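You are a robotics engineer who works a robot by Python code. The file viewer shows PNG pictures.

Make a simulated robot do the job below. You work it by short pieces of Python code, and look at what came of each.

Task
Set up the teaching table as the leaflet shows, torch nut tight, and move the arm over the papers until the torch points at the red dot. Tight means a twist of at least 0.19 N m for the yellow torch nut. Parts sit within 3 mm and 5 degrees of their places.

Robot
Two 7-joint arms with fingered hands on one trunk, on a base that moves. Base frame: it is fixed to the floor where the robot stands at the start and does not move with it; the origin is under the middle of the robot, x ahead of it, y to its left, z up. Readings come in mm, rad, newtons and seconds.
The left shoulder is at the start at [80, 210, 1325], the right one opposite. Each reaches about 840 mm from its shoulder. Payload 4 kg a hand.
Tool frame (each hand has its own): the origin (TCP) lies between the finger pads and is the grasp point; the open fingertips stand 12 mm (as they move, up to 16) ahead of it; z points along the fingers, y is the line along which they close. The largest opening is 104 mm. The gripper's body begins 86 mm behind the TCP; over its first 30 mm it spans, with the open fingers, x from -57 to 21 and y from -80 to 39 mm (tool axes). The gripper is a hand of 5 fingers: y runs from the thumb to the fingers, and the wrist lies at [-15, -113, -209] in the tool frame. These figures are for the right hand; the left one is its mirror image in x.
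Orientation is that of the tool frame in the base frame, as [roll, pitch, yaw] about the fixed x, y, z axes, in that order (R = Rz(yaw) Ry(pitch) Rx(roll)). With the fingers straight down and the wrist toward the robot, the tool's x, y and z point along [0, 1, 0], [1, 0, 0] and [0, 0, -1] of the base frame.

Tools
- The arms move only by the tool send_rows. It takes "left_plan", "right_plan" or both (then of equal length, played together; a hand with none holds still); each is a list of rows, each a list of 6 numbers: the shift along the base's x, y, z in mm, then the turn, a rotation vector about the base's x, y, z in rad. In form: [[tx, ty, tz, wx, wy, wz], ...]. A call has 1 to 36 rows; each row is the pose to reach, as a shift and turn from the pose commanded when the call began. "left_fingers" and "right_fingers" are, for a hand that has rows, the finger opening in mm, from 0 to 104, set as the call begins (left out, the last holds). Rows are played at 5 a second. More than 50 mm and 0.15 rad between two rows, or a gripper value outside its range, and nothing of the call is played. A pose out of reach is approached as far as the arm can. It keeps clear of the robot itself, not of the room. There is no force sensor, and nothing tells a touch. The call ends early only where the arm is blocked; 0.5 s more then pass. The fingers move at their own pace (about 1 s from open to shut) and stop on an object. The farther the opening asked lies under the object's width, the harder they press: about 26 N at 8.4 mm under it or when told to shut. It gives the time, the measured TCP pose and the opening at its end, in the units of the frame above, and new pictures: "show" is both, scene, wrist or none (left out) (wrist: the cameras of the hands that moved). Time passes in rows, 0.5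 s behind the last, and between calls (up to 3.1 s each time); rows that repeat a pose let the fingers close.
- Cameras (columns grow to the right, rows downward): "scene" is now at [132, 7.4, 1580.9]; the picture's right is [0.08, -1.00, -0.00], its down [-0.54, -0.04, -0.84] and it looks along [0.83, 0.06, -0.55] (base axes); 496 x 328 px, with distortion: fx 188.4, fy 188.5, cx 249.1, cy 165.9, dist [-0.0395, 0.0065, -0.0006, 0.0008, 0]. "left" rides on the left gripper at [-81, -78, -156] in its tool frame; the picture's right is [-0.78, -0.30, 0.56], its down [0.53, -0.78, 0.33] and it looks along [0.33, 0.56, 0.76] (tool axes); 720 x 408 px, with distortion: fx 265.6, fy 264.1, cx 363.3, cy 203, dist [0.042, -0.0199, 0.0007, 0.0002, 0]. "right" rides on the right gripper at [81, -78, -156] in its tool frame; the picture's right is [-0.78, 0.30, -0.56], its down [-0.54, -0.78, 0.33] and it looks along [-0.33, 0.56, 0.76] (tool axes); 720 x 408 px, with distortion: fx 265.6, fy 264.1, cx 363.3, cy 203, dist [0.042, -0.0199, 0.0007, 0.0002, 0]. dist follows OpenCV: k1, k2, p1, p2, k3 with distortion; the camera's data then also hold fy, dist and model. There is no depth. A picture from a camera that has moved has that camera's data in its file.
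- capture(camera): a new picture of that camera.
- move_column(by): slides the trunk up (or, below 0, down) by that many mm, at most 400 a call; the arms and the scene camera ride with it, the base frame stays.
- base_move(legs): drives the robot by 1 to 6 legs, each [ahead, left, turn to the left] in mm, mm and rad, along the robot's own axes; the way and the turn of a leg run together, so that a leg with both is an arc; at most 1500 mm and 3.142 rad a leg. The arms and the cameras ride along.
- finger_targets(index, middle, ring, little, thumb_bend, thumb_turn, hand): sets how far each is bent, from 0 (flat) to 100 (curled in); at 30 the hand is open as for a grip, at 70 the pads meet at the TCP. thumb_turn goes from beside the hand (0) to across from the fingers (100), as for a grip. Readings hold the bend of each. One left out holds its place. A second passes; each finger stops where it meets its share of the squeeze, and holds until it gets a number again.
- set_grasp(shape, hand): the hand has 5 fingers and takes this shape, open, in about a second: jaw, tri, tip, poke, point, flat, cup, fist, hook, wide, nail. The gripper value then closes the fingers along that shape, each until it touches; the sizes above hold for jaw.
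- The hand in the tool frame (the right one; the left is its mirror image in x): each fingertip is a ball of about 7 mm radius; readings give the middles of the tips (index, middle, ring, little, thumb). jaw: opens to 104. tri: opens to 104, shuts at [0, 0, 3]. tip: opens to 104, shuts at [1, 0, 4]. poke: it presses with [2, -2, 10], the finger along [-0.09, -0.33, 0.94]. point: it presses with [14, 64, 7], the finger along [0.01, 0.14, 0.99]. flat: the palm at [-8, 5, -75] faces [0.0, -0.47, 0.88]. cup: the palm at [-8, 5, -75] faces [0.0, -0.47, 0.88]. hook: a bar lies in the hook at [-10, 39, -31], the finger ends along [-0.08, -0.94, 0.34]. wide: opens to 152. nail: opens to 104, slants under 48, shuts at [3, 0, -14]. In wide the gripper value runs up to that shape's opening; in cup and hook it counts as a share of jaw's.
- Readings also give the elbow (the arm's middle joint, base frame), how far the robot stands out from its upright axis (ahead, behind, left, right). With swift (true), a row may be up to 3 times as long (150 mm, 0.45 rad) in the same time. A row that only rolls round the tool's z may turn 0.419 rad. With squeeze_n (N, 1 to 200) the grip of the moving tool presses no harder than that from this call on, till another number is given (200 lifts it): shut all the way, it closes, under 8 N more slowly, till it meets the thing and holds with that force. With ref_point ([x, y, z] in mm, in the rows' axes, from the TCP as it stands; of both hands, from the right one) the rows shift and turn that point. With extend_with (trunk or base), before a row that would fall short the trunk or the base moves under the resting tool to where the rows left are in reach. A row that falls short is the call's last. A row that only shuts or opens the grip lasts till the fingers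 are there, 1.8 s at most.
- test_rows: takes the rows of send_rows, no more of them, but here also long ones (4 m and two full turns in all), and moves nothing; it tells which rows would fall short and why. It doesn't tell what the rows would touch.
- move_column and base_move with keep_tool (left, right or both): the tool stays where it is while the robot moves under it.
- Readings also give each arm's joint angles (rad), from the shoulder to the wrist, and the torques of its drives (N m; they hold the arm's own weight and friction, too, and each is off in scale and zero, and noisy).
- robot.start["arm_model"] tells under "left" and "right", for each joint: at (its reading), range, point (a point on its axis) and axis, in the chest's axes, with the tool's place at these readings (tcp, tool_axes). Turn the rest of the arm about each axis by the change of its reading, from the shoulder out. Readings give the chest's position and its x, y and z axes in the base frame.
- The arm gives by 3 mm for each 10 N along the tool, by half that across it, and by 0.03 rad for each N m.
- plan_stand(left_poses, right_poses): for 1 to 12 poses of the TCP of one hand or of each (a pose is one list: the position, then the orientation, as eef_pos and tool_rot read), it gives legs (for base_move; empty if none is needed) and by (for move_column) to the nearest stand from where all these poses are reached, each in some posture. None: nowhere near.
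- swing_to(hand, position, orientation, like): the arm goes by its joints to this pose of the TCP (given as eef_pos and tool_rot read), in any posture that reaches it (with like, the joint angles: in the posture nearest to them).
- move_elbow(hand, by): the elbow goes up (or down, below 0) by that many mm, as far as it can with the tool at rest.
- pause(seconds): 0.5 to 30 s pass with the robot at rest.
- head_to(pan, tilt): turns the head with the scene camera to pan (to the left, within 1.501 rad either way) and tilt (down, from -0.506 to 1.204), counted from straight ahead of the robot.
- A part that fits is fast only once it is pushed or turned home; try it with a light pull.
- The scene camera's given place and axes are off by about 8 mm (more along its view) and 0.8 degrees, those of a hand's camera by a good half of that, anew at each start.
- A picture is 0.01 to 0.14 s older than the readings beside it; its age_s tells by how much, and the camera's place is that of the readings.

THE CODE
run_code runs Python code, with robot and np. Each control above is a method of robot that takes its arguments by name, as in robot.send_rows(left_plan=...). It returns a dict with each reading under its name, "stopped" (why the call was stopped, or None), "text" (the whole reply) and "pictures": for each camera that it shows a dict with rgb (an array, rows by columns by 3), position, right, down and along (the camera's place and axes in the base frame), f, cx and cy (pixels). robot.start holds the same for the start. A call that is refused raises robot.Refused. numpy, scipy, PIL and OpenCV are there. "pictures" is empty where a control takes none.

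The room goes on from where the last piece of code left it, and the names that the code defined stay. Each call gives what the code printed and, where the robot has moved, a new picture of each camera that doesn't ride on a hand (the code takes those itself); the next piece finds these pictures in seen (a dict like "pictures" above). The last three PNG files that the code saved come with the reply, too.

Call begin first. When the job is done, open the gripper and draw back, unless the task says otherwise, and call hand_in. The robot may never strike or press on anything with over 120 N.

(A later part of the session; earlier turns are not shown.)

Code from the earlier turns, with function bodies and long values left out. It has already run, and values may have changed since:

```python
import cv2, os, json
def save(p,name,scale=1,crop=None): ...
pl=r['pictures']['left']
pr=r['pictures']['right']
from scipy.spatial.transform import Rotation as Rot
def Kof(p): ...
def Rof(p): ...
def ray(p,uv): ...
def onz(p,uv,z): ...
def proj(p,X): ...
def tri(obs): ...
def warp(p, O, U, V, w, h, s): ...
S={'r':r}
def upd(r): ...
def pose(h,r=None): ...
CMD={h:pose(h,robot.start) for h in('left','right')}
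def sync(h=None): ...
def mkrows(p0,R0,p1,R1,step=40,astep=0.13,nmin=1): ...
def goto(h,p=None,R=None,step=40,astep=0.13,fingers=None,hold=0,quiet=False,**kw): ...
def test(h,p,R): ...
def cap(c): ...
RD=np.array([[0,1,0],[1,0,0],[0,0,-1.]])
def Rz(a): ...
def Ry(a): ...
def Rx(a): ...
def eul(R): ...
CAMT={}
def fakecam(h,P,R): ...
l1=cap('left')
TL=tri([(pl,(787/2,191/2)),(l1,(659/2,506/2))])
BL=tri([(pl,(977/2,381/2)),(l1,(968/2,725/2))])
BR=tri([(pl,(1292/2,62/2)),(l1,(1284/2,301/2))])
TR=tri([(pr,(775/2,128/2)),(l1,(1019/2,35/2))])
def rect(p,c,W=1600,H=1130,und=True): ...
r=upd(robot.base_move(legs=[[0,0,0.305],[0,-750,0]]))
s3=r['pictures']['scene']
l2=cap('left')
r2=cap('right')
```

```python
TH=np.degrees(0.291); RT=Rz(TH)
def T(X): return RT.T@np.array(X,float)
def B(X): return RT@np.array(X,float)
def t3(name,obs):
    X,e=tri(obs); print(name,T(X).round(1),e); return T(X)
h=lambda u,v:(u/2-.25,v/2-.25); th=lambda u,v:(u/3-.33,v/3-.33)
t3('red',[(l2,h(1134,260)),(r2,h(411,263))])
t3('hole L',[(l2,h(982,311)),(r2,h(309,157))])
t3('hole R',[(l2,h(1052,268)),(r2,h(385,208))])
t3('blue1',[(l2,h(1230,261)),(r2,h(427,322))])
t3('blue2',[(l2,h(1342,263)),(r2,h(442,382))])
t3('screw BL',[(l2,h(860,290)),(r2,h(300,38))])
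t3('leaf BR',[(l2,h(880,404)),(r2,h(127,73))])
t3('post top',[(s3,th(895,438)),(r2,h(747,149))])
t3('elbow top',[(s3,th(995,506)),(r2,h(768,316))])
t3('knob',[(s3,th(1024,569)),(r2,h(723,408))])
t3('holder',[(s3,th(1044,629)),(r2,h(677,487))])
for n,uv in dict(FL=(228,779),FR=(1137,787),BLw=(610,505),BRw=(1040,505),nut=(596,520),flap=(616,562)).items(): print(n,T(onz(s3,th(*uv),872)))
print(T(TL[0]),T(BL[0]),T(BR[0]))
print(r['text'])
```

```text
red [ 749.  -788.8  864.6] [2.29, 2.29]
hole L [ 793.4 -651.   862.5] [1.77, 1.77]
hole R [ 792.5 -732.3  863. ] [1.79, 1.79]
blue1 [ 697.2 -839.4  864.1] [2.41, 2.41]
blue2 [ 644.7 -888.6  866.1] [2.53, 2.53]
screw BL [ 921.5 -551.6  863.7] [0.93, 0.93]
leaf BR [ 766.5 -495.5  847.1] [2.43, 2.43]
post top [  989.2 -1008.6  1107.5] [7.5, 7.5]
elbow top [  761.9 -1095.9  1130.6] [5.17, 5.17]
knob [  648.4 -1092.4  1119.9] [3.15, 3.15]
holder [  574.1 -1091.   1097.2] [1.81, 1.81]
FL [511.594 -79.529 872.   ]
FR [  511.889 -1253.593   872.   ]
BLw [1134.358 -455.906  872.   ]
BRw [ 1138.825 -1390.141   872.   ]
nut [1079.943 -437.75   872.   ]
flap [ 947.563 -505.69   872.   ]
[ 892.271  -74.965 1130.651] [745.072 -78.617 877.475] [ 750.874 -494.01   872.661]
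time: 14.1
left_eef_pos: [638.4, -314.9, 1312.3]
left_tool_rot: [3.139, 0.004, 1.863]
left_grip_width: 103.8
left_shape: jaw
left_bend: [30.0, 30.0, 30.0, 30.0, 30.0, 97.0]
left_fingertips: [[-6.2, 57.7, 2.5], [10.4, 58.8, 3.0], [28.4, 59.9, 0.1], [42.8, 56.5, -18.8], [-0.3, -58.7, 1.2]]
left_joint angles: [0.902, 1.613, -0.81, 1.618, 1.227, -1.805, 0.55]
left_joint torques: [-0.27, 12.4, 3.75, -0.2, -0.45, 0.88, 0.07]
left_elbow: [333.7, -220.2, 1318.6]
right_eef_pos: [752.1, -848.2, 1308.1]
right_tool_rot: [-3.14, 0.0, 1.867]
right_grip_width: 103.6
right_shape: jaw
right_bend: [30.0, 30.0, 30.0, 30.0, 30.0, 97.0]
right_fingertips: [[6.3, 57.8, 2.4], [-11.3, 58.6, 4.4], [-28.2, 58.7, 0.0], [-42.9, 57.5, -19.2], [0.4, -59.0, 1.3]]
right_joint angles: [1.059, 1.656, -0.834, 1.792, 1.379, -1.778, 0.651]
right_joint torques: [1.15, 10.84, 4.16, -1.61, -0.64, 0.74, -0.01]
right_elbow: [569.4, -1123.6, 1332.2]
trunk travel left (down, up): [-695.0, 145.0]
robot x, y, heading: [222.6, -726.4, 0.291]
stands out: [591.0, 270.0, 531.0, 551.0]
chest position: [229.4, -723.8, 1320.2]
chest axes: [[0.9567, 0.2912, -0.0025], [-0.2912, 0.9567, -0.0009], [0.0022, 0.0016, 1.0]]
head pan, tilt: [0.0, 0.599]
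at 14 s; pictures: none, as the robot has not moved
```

```python
def pose(h,r=None):
    r=r or S['r']; return T(r[h+'_eef_pos']),RT.T@Rot.from_euler('xyz',r[h+'_tool_rot']).as_matrix()
def toT(p):
    q=dict(p)
    for k in('position','right','down','along'): q[k]=T(p[k])
    Rm=Rot.from_matrix(Rof(q)).as_matrix(); q['right'],q['down'],q['along']=Rm.T
    return q
def cap(c):
    r=robot.capture(camera=c); q=toT(r['pictures'][c])
    if c!='scene': q['tcp']=pose(c)
    return q
def rowsB(rows): return [list(map(float,np.r_[B(x[:3]),B(x[3:])])) for x in rows]
def play(h,poses,fingers=None,quiet=False,**kw):
    p0,R0=CMD[h]
    rows=[np.r_[np.array(p)-p0,Rot.from_matrix(R@R0.T).as_rotvec()] for p,R in poses]
    a={h+'_plan':rowsB(rows)}; a.update(kw)
    if fingers is not None: a[h+'_fingers']=fingers
    r=upd(robot.send_rows(**a)); CMD[h]=(np.array(poses[-1][0],float),poses[-1][1])
    pm,Rm=pose(h); ep=pm-CMD[h][0]; er=Rot.from_matrix(Rm@CMD[h][1].T).as_rotvec()
    r['bad']=bool(r['stopped'] or 'short' in r['text'])
    if r['bad']: print(r['text'][:700]); sync(h)
    if not quiet: print(h,'at',pm.round(1),'err',ep.round(1),er,'w',r[h+'_grip_width'],'t',r['time'])
    return r
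def interp(p0,R0,p,R,step=40,astep=0.13):
    return [(p0+np.array(x[:3]),Rot.from_rotvec(x[3:]).as_matrix()@R0) for x in mkrows(p0,R0,p,R,step,astep)]
def goto(h,p=None,R=None,step=40,astep=0.13,fingers=None,hold=1,quiet=False,**kw):
    p0,R0=CMD[h]; p=p0 if p is None else np.array(p,float); R=R0 if R is None else R
    ps_=interp(p0,R0,p,R,step,astep); ps_+= [ps_[-1]]*hold
    while ps_:
        r=play(h,ps_[:36],fingers,quiet or len(ps_)>36,**kw); ps_=ps_[36:]
        if r['bad']: break
    return r
def rel(h,d,**kw): return goto(h,CMD[h][0]+np.array(d,float),**kw)
def test(h,p,R,via=()):
    p0,R0=CMD[h]; poses=[];pp,RR=p0,R0
    for q,Q in list(via)+[(p,R)]:
        poses+=interp(pp,RR,q,Q,100,0.3); pp,RR=np.array(q,float),Q
    rows=[np.r_[np.array(p)-p0,Rot.from_matrix(R@R0.T).as_rotvec()] for p,R in poses]
    return robot.test_rows(**{h+'_plan':rowsB(rows[:36])})['text'].split('fingertips at the last')[0]
def base():
    x,y,hd=S['r']['robot x, y, heading']; return T((x,y,0))[:2].round(1),round(np.degrees(hd)-TH,2),S['r']['chest position'][2]
def drive(legs,**kw):
    r=upd(robot.base_move(legs=legs,**kw)); sync(); print('base',base()); return r
def t3(name,obs):
    X,e=tri(obs); print(name,X.round(1),e); return X
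l2,r2,s3,l1,pl,pr=[toT(x) for x in (l2,r2,s3,l1,pl,pr)]
hp=lambda u,v:(u/2-.25,v/2-.25)
sync()
drive([[130,300,0]])
print(CMD)
for P,R in [((930,-200,1290),RD),((930,-600,1290),Rz(30)@RD)]:
    print(test('left',P,R),test('right',P,R))
```

```text
base (array([ 139.4, -457.1]), np.float64(0.11), 1319.8)
{'left': (array([ 653.685, -182.627, 1311.8  ]), array([[-0.001,  1.   ,  0.001],
       [ 1.   ,  0.001, -0.004],
       [-0.004,  0.001, -1.   ]])), 'right': (array([ 608.388, -724.931, 1308.8  ]), array([[-0.005,  1.   , -0.002],
       [ 1.   ,  0.005, -0.   ],
       [-0.   , -0.002, -1.   ]]))}
left hand would fall short: row 3 (row 3: joint 4 at its end (1 is at the shoulder); short by 29.0 mm and 0.0 rad; no clear posture reaches the last pose from here; it does with the base 100.0 mm ahead and 0.0 to the left; it does with the tool turned by [0.454, -0.244, 0.0] rad about the base axes; with extend_with the robot looks for a place from which the rows are in reach)
left  right hand would fall short: row 5, 6, 7 (row 5: joint 4 at its end (1 is at the shoulder); short by 17.0 mm and 0.0 rad; no clear posture reaches the last pose from here; it does with the base 141.0 mm ahead and 141.0 to the left and the trunk moved by 150.0; with extend_with the robot looks for a place from which the rows are in reach)
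right 
left hand would fall short: row 5, 6 (row 5: joint 4 at its end (1 is at the shoulder); short by 72.0 mm and 0.07 rad; no clear posture reaches the last pose from here; it does with the base 141.0 mm ahead and -141.0 to the left and the trunk moved by 150.0; with extend_with the robot looks for a place from which the rows are in reach)
left  right hand would fall short: row 4 (row 4: joint 4 at its end (1 is at the shoulder); short by 45.0 mm and 0.07 rad; no clear posture reaches the last pose from here; it does with the base 100.0 mm ahead and 0.0 to the left; it does with the tool turned by [0.384, -0.367, 0.0] rad about the base axes; with extend_with the robot looks for a place from which the rows are in reach)
right
at 17 s; pictures: scene
```

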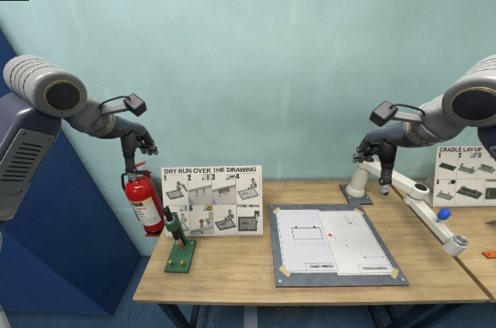

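```python
r=upd(robot.head_to(pan=0,tilt=1.2)); s4=toT(r['pictures']['scene']); save(s4,'s.png',3)
l3=cap('left'); r3=cap('right')
save(np.vstack([l3['rgb'],r3['rgb']]),'lr.png',2)
print(s4['position'])
```

```text
[ 232.989 -456.959 1525.2  ]
at 18 s; pictures: scene, s.png, lr.png
```

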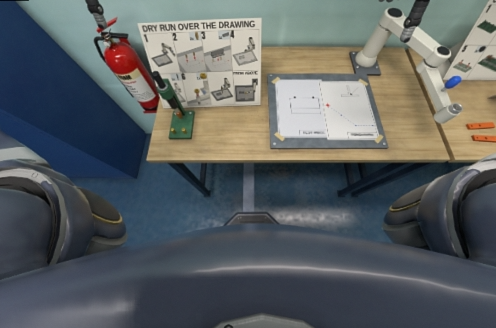

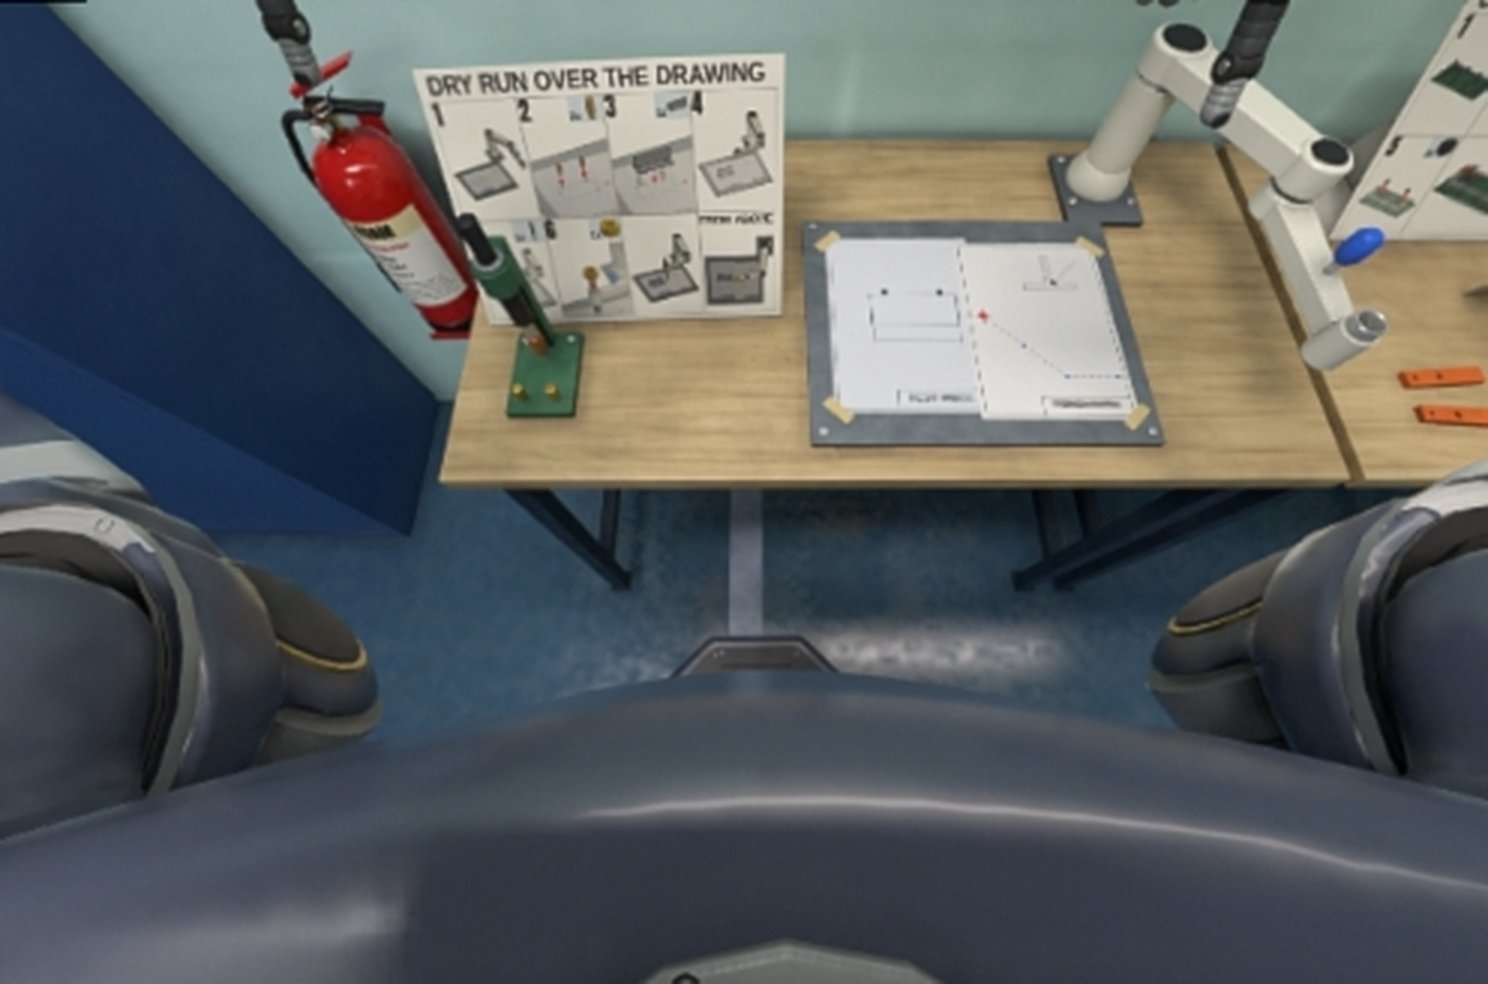

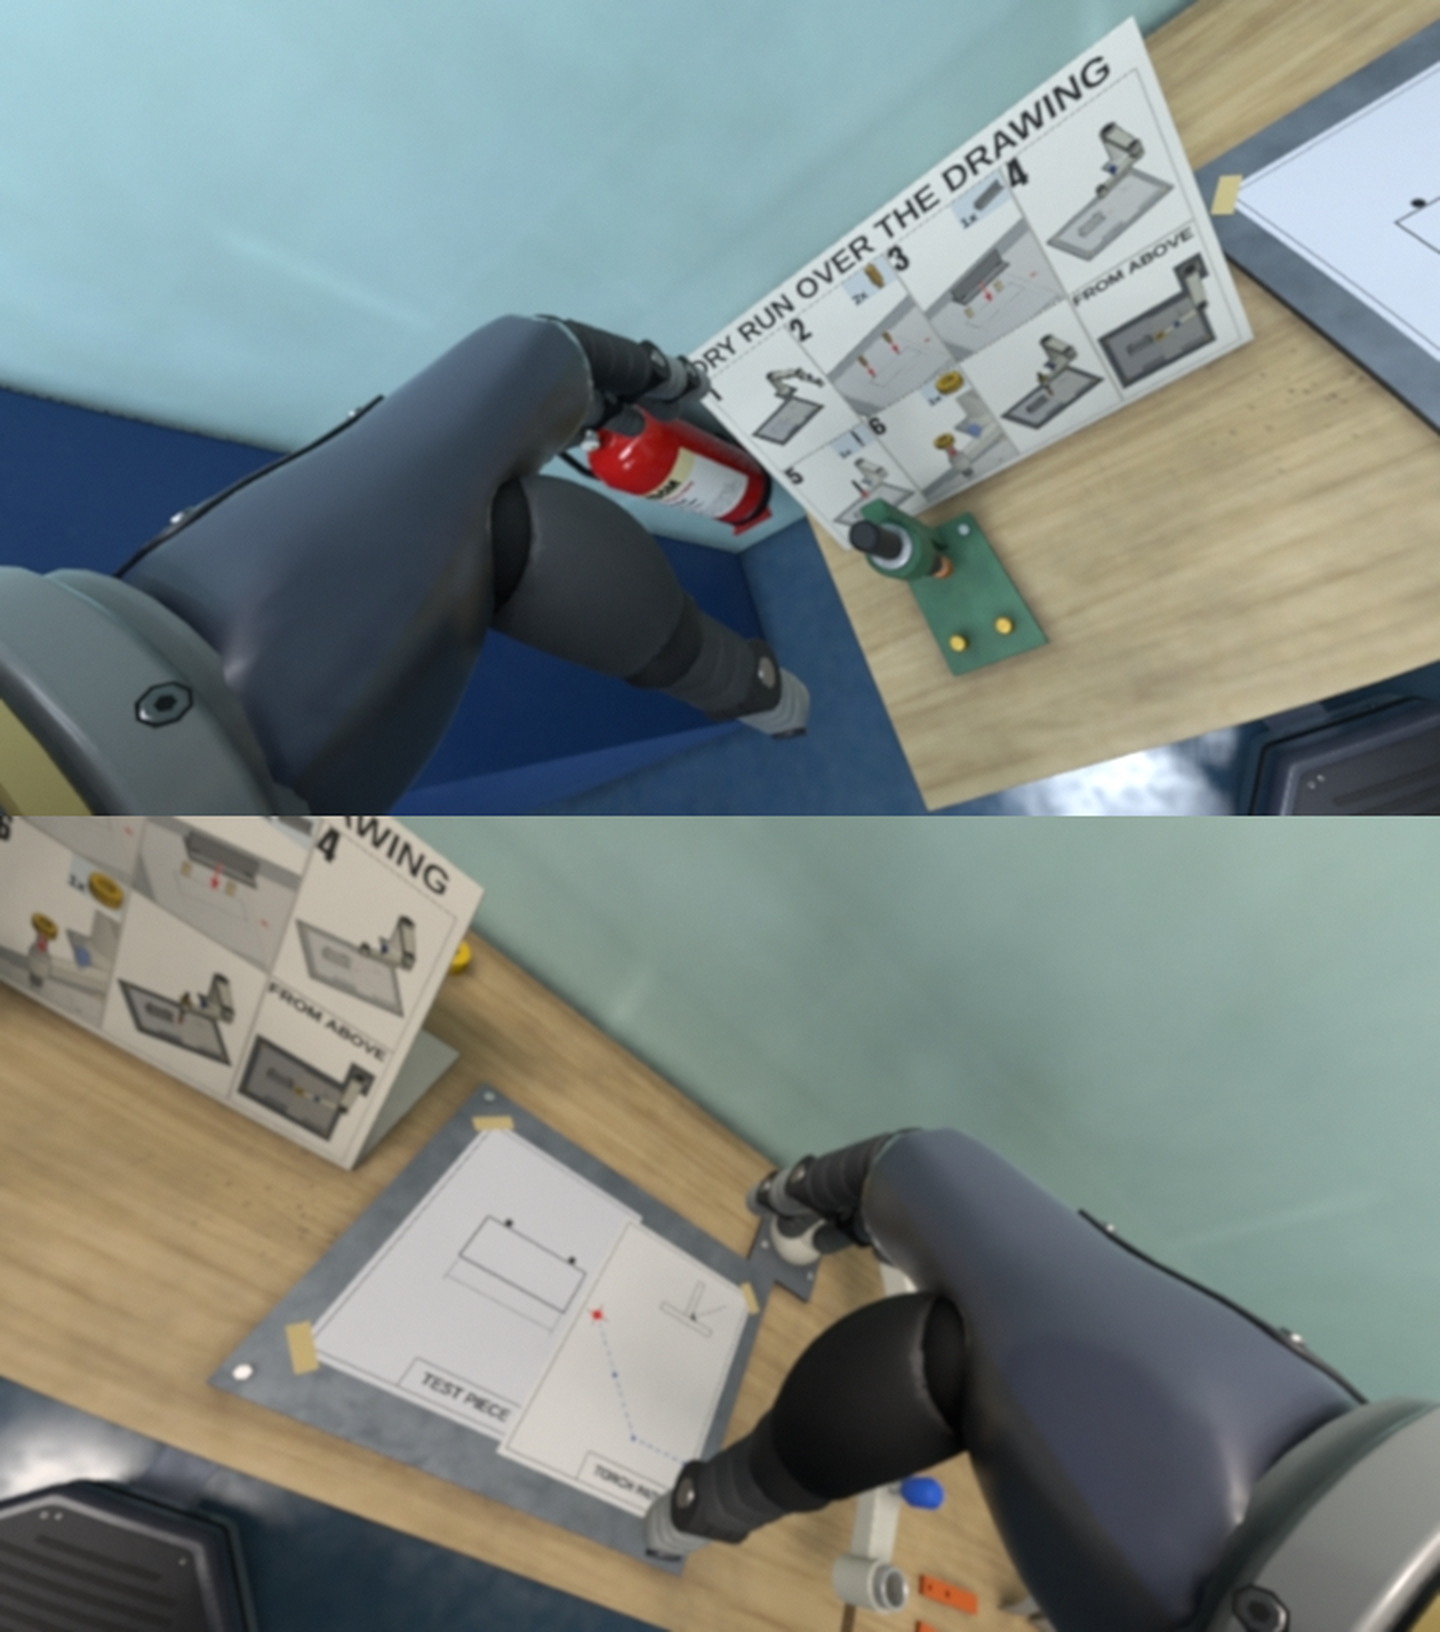

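```python
t3('base corner L',[(s4,th(712,637)),(l3,hp(1262,745))])
t3('base corner R',[(s4,th(803,637)),(r3,hp(222,1522-816))])
print(onz(s4,th(622,588),0),onz(s4,th(1020,588),0),onz(s4,th(410,533),0))
t3('nut',[(s3,th(596,520)),(r3,hp(464,957-816))]); print(onz(r3,hp(460,955-816),875),onz(r3,hp(459,1054-816),860))
print(S['r']['stands out'])
```

```text
base corner L [ 398.3 -360.   208.5] [14.49, 14.49]
base corner R [ 403.  -573.5  247.2] [5.08, 5.08]
[ 561.729 -109.989    0.   ] [  564.07  -1202.903     0.   ] [715.62  516.168   0.   ]
nut [1058.8 -441.5  887.7] [3.35, 3.35]
[1068.875 -428.992  875.   ] [ 952.797 -500.504  860.   ]
[591.0, 270.0, 530.0, 552.0]
at 18 s; pictures: none, as the robot has not moved
```

```python
upd(robot.head_to(pan=0,tilt=0.8))
goto('left',(560,-170,1310))
drive([[130,-60,0]])
P,R=(960,-680,1170),Rz(20)@RD
print(test('right',P,R))
c=fakecam('right',P,R); print(c['position'],proj(c,[[1065,-432,870],[1065,-200,870],[892,-494,1130]]))
```

```text
left at [ 560.5 -170.5 1310.4] err [ 0.5 -0.5  0.4] [0. 0. 0.] w 103.8 t 20.8
base (array([ 269.3, -512.5]), np.float64(0.46), 1322.9)
every row is in reach
right 
[ 860.349 -629.992 1325.993] [[204.315 136.421]
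 [ 99.894  18.484]
 [ 48.58  103.021]]
at 23 s; pictures: scene
```

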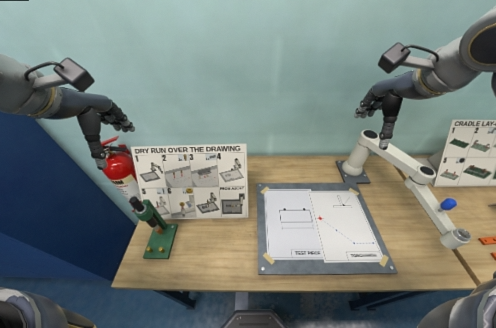

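```python
r=goto('right',(960,-660,1230),Rz(25)@RD); print(T(r['right_elbow']),r['right_joint angles'],base())
r4=cap('right'); save(r4,'r.png',2)
```

```text
right at [ 958.8 -659.3 1227.5] err [-1.2  0.7 -2.5] [ 0.001 -0.    -0.   ] w 103.6 t 24.8
[ 618.687 -856.1   1317.4  ] [0.4, 1.588, -1.07, 0.894, 1.251, -1.318, 0.003] (array([ 269.1, -512.4]), np.float64(0.46), 1320.7)
at 25 s; pictures: scene, r.png
```

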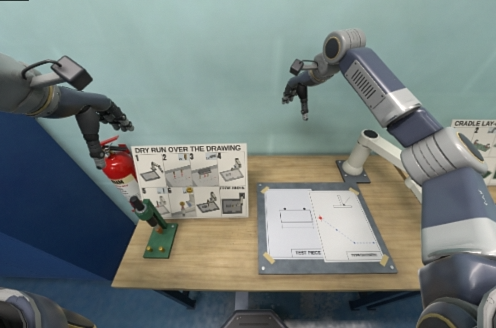

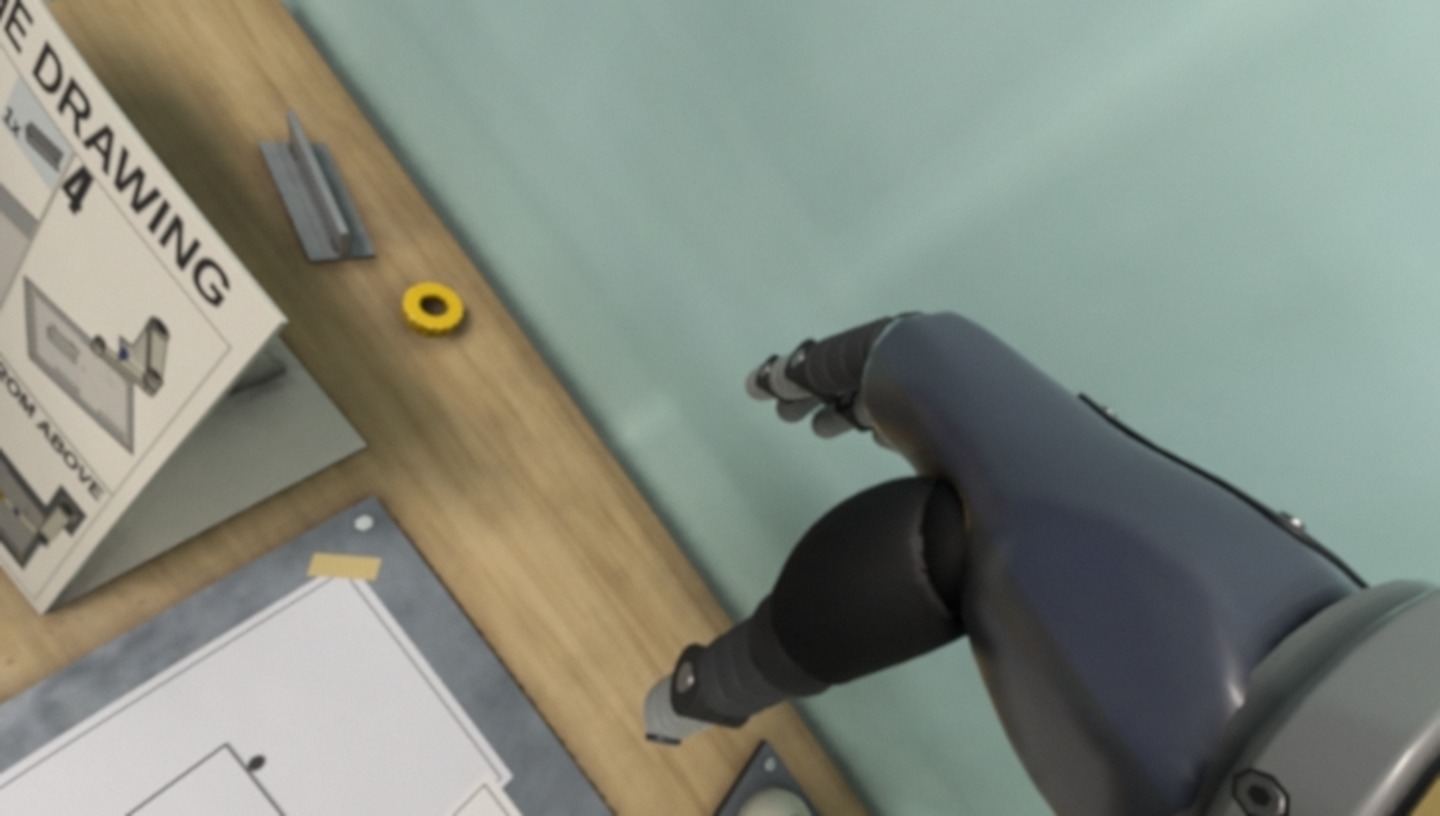

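```python
P,R=(1010,-640,1090),Rz(15)@RD
print(test('right',P,R))
r=goto('right',P,R); print(T(r['right_elbow']),r['right_joint angles'],base())
r5=cap('right'); save(r5,'r.png',2)
```

```text
every row is in reach
right 
right at [1007.2 -641.2 1091.3] err [-2.8 -1.2  1.3] [ 0.001 -0.003 -0.003] w 103.6 t 26.9
[ 628.44  -819.354 1266.7  ] [0.255, 1.414, -1.215, 0.689, 1.101, -1.025, 0.155] (array([ 269.1, -512.4]), np.float64(0.46), 1319.3)
at 27 s; pictures: scene, r.png
```

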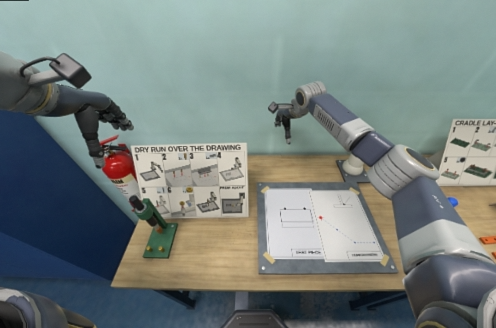

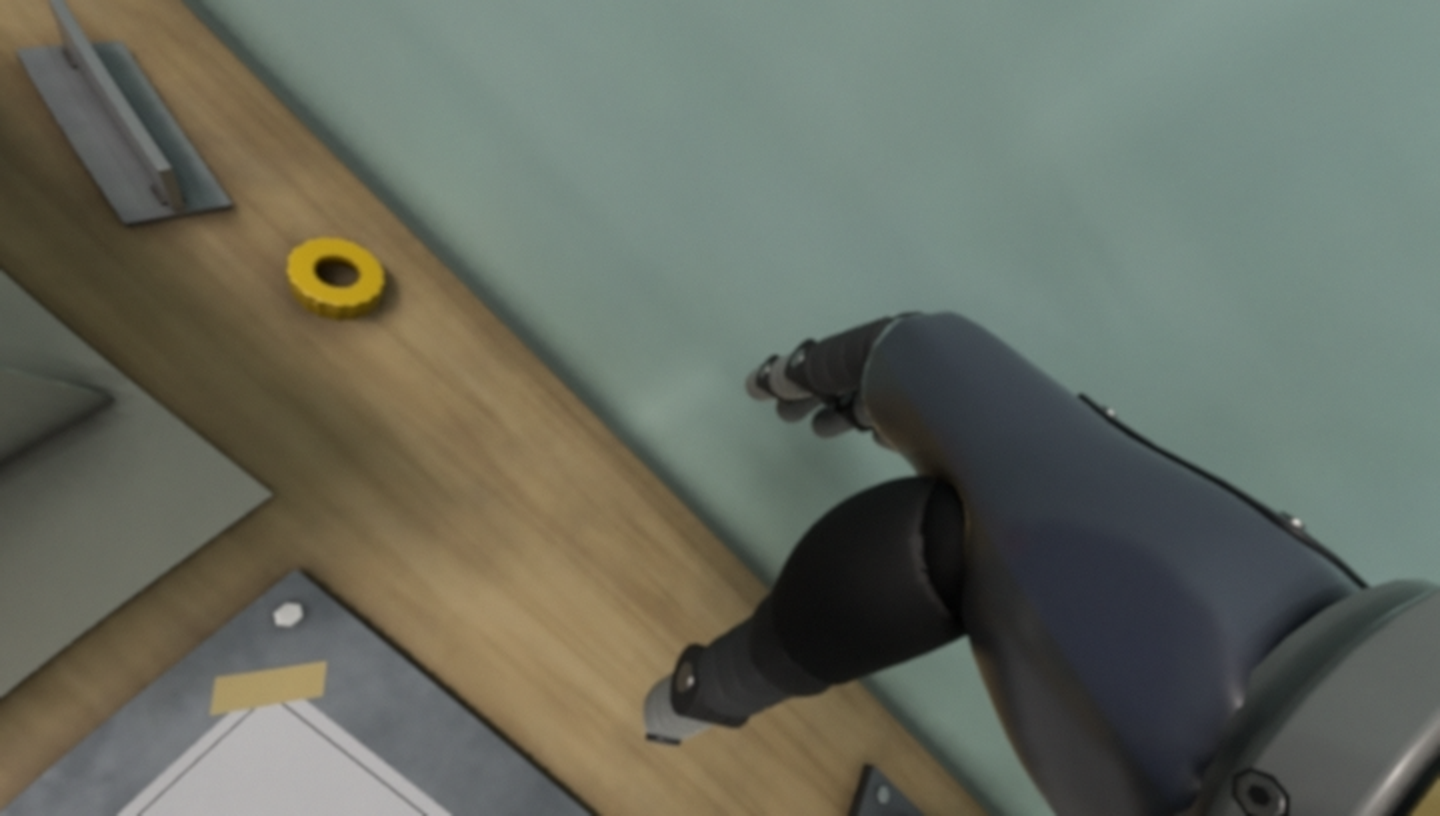

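```python
t3('nut top',[(r4,hp(433,305)),(r5,hp(336,270))])
t3('T near-front',[(r4,hp(309,261)),(r5,hp(126,223))])
t3('T near-back',[(r4,hp(374,254)),(r5,hp(232,205))])
t3('T far-front',[(r4,hp(261,144)),(r5,hp(17,51))])
t3('T far-back',[(r4,hp(326,144)),(r5,hp(125,43))])
t3('T web near top',[(r4,hp(342,235)),(r5,hp(166,171))])
t3('flap corner',[(r4,hp(366,447)),(r5,hp(273,494))])
t3('screw',[(r4,hp(364,522)),(r5,hp(288,614))])
t3('strut',[(r4,hp(287,368)),(r5,hp(113,398))])
for z in(858,862):
  print([onz(r5,hp(*uv),z).round(1) for uv in[(126,223),(232,205),(17,51),(125,43),(185,0),(600,420),(980,815)]])
RV=[]
for P,R in [((800,-760,1050),RD),((760,-830,1000),Rz(-25)@RD),((800,-740,1000),Rz(30)@RD),((780,-800,980),Rx(15)@Ry(-15)@RD)]:
    c=fakecam('right',P,R); print(proj(c,[[749,-789,864],[793,-651,864],[793,-732,864],[697,-839,864]]).round().tolist(),test('right',P,R))
```

```text
nut top [1044.2 -433.   919.8] [2.17, 2.17]
T near-front [ 999.2 -344.9  878.7] [1.69, 1.69]
T near-back [1051.  -347.2  865.7] [2.3, 2.3]
T far-front [1024.5 -234.9  881.5] [2.86, 2.86]
T far-back [1080.  -228.2  861.9] [2.39, 2.39]
T web near top [1022.8 -348.4  912.3] [1.36, 1.36]
flap corner [ 944.2 -510.3  898.7] [0.72, 0.72]
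screw [ 911.4 -560.9  910.1] [1.03, 1.03]
strut [ 932.7 -438.6  914.8] [1.37, 1.37]
[array([1002.5, -332.8,  858. ]), array([1051.4, -343.6,  858. ]), array([1028.7, -214.4,  858. ]), array([1079. , -225.6,  858. ]), array([1130.8, -203.2,  858. ]), array([1124.7, -598.6,  858. ]), array([ 1112.7, -1118.9,   858. ])]
[array([1001.6, -335.3,  862. ]), array([1050., -346.,  862.]), array([1027.5, -218.2,  862. ]), array([1077.3, -229.2,  862. ]), array([1128.5, -207.1,  862. ]), array([1122.5, -598.5,  862. ]), array([ 1110.6, -1113.4,   862. ])]
[[279.0, 334.0], [185.0, 244.0], [254.0, 277.0], [296.0, 401.0]] every row is in reach
right 
[[251.0, 288.0], [66.0, 232.0], [191.0, 240.0], [298.0, 341.0]] every row is in reach
right 
[[275.0, 351.0], [243.0, 210.0], [283.0, 274.0], [253.0, 451.0]] every row is in reach
right 
[[294.0, 344.0], [167.0, 251.0], [254.0, 280.0], [333.0, 434.0]] every row is in reach
right
at 27 s; pictures: scene
```

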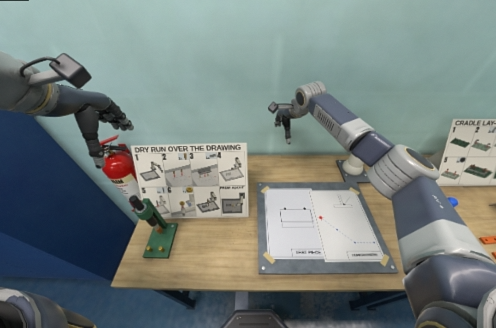

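```python
goto('right',(900,-720,1130),RD)
for P,R in [((800,-780,1050),RD),((740,-840,1020),Rz(-20)@RD),((720,-760,1020),Rz(35)@RD),((740,-820,990),Rx(15)@Ry(-15)@RD),((700,-800,1080),Rz(60)@RD)]:
    r=goto('right',P,R,hold=2); print(T(r['right_elbow']))
    RV.append(cap('right'))
    if r['bad']: break
save(np.vstack([np.hstack([RV[0]['rgb'],RV[1]['rgb']]),np.hstack([RV[2]['rgb'],RV[3]['rgb']]),np.hstack([RV[4]['rgb'],RV[4]['rgb']])]),'r.png')
```

```text
right at [ 898.5 -718.4 1129.7] err [-1.5  1.6 -0.3] [-0.002 -0.001  0.   ] w 103.6 t 28.3
right at [ 796.7 -781.3 1054.5] err [-3.3 -1.3  4.5] [-0.002  0.001  0.   ] w 103.6 t 29.7
[ 452.111 -980.435 1194.9  ]
right at [ 738.1 -842.1 1022.2] err [-1.9 -2.1  2.2] [ 0.003 -0.002  0.001] w 103.6 t 31.0
[ 380.388 -979.414 1166.1  ]
right at [ 717.3 -760.9 1020.6] err [-2.7 -0.9  0.6] [ 0.004 -0.     0.001] w 103.6 t 33.2
[  381.328 -1002.766  1204.5  ]
right at [ 738.3 -820.4  992.2] err [-1.7 -0.4  2.2] [-0.001 -0.004  0.   ] w 103.6 t 35.1
[ 279.795 -931.54  1111.6  ]
right at [ 697.6 -799.2 1079.8] err [-2.4  0.8 -0.2] [-0.003  0.     0.005] w 103.6 t 37.3
[  374.266 -1017.979  1245.5  ]
at 37 s; pictures: scene, r.png
```

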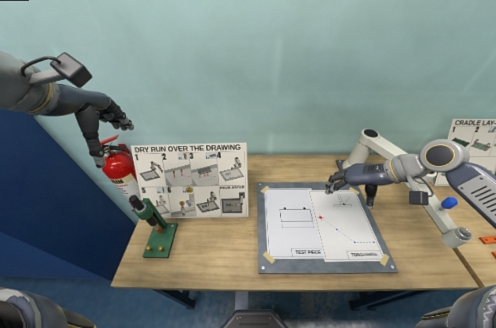

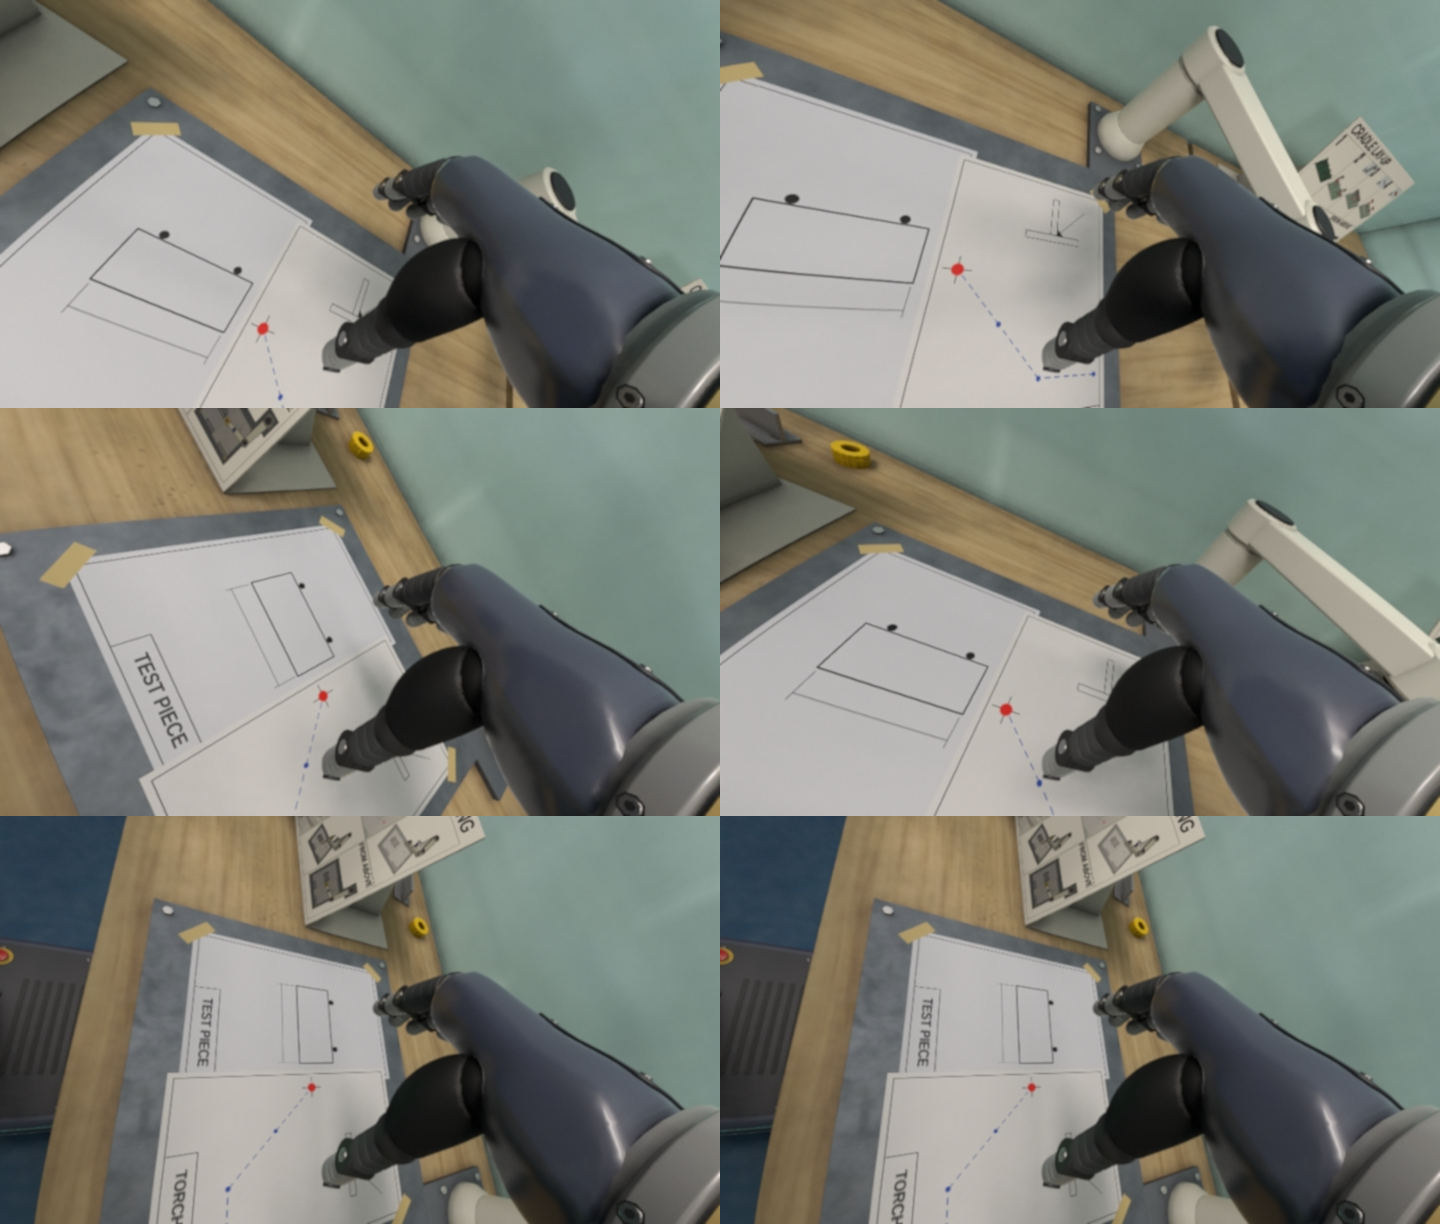

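```python
from scipy.optimize import least_squares
from scipy import ndimage as ndi
def blob(p,uv,rad=9,mode='dark',frac=0.55):
    im=p['rgb'].astype(float); u,v=int(round(uv[0])),int(round(uv[1]))
    x0,y0=max(u-rad,0),max(v-rad,0); w=im[y0:v+rad+1,x0:u+rad+1]
    if mode=='dark': g=-w.mean(2)
    elif mode=='bright': g=w.mean(2)
    elif mode=='red': g=w[...,0]-w[...,1]
    elif mode=='blue': g=-w[...,0]
    elif mode=='yellow': g=(w[...,0]+w[...,1])/2-w[...,2]
    g=cv2.resize(g,None,fx=4,fy=4,interpolation=cv2.INTER_CUBIC)
    bg=np.median(g); pk=ndi.gaussian_filter(g,3); i=np.unravel_index(pk.argmax(),g.shape)
    m=g>bg+frac*(pk.max()-bg); lab,_=ndi.label(m); m=lab==lab[i]
    cy,cx=ndi.center_of_mass(m); return np.array([x0+(cx+.5)/4-.5,y0+(cy+.5)/4-.5])
for v in [r4,r5]+RV:
    P,R=v['tcp']; print(R.T@(v['position']-P),Rot.from_matrix(CAMT['right'][1].T@R.T@Rof(v)).as_rotvec()*1000)
guess=[dict(hL=(164,235),hR=(237,270),red=(263,328),b1=(280,397),sc=(154,102)),
dict(hL=(72,199),hR=(185,219),red=(237,269),b1=(278,324),b2=(318,378),b3=(373,374)),
dict(hL=(302,178),hR=(329,232),red=(323,288),b1=(306,357),sc=(339,104)),
dict(hL=(172,220),hR=(250,248),red=(286,302),b1=(319,375),sc=(158,122)),
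dict(hL=(331,186),hR=(335,233),red=(311,271),b1=(275,315),b2=(228,373),sc=(382,149))]
MODE=dict(hL='dark',hR='dark',red='red',b1='blue',b2='blue',b3='blue',sc='bright')
OBS=[]
for v,g in zip(RV,guess):
    for k,uv in g.items():
        if k=='b3':continue
        OBS.append((v,k,blob(v,uv,9 if k in('hL','hR','red') else 5,MODE[k],0.6)))
OBS+=[(r4,'sc',blob(r4,hp(364,522),8,'bright')),(r4,'hL',blob(r4,hp(257,762),9,'dark',.6)),(r5,'sc',blob(r5,hp(288,614),11,'bright'))]
def corr(p,x):
    q=dict(p); Rm=Rof(p); q['position']=p['position']+Rm@x[:3]; Rm=Rm@Rot.from_rotvec(x[3:6]).as_matrix(); q['right'],q['down'],q['along']=Rm.T; return q
def ba(OBS):
    ks=sorted({k for _,k,_ in OBS}); X0=np.array([tri([(v,uv) for v,k2,uv in OBS if k2==k])[0] for k in ks])
    def f(x):
        X=x[6:].reshape(-1,3); 
        return np.r_[np.concatenate([proj(corr(v,x),X[ks.index(k)])[0]-uv for v,k,uv in OBS]),x[:3]/4*.5,x[3:6]/.008*.5]
    s=least_squares(f,np.r_[np.zeros(6),X0.ravel()],x_scale=np.r_[1,1,1,.003,.003,.003,np.ones(X0.size)])
    print('rms',np.sqrt(np.mean(s.fun[:-6]**2)),'before',np.sqrt(np.mean(f(np.r_[np.zeros(6),X0.ravel()])[:-6]**2))); print(s.x[:3],s.x[3:6]*1000)
    print(s.fun[:-6].round(1))
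    return s.x[:6],dict(zip(ks,s.x[6:].reshape(-1,3)))
xR,F=ba(OBS); print(F)
```

```text
[  79.152  -76.189 -157.666] [-0.413 -1.181  1.477]
[  81.431  -76.697 -155.999] [-0.412 -1.028 -1.199]
[  79.984  -76.767 -155.015] [-0.114 -2.787  0.915]
[  81.264  -76.316 -157.102] [-0.34   1.087  0.724]
[  81.372  -76.104 -157.154] [ 0.587 -1.097  1.268]
[  80.88   -75.383 -156.229] [-0.141  0.614  1.649]
[  80.656  -77.838 -156.979] [-1.29   0.403  2.828]
rms 0.33910566028002487 before 1.8257954304012636
[-0.816 -2.64   4.302] [  0.612 -10.488   2.528]
[ 0.5 -0.3  0.6 -0.2  0.6 -0.1  0.6 -0.   0.3 -0.1  0.  -0.1  0.   0.   0.1 -0.1  0.1 -0.1  0.2 -0.1  0.2  0.3  0.2  0.3  0.2  0.1  0.1  0.1  0.4
  0.6 -0.6  0.3 -0.6  0.2 -0.6  0.2 -0.6  0.1 -0.6  0.   0.  -0.2 -0.  -0.3 -0.1 -0.3 -0.2 -0.1 -0.2 -0.2  0.  -0.3 -0.7  0.9 -0.2  0.   0.2 -0.6]
{'b1': array([ 696.243, -834.052,  873.567]), 'b2': array([ 645.559, -883.518,  873.852]), 'hL': array([ 789.981, -648.923,  873.463]), 'hR': array([ 788.735, -729.015,  873.852]), 'red': array([ 746.846, -784.591,  873.634]), 'sc': array([ 912.51 , -553.136,  879.233])}
at 37 s; pictures: none, as the robot has not moved
```

```python
goto('right',(660,-860,1260),Rz(10)@RD)
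goto('left',(620,-450,1250),RD)
LV=[]
for P,R in [((720,-600,1050),RD),((700,-620,1000),Rz(20)@RD),((720,-640,1000),Rz(-35)@RD),((720,-600,980),Rx(-15)@Ry(-15)@RD),((690,-620,1080),Rz(-60)@RD)]:
    t=test('left',P,R)
    if 'short' in t: print(t); continue
    r=goto('left',P,R,hold=3); print(T(r['left_elbow']))
    LV.append(cap('left'))
    if r['bad']: break
def sheet(V,name,n=2):
    V=[v['rgb'] for v in V]
    while len(V)%n: V.append(np.zeros_like(V[0]))
    save(np.vstack([np.hstack(V[i:i+n]) for i in range(0,len(V),n)]),name)
sheet(LV,'l.png')
```

```text
right at [ 657.7 -858.1 1260.2] err [-2.3  1.9  0.2] [ 0.004  0.    -0.006] w 103.6 t 39.2
left at [ 619.2 -449.1 1248. ] err [-0.8  0.9 -2. ] [-0.002 -0.003  0.003] w 103.8 t 42.0
left at [ 716.1 -597.9 1052.6] err [-3.9  2.1  2.6] [-0.002 -0.003  0.003] w 103.8 t 44.1
[ 642.977 -288.089 1319.6  ]
left at [ 697.9 -619.3 1000.7] err [-2.1  0.7  0.7] [0.001 0.003 0.001] w 103.8 t 45.4
[ 641.139 -352.781 1277.8  ]
left at [ 717.9 -640.1 1000.6] err [-2.1 -0.1  0.6] [ 0.003 -0.001 -0.001] w 103.8 t 47.7
[ 644.514 -278.423 1309.5  ]
left at [ 717.4 -599.2  979.2] err [-2.6  0.8 -0.8] [-0.002 -0.004  0.   ] w 103.8 t 49.6
[ 621.755 -254.383 1214.3  ]
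left at [ 690.  -620.7 1079.2] err [ 0.  -0.7 -0.8] [-0.     0.003  0.002] w 103.8 t 52.1
[ 626.566 -240.061 1414.   ]
at 52 s; pictures: scene, l.png
```

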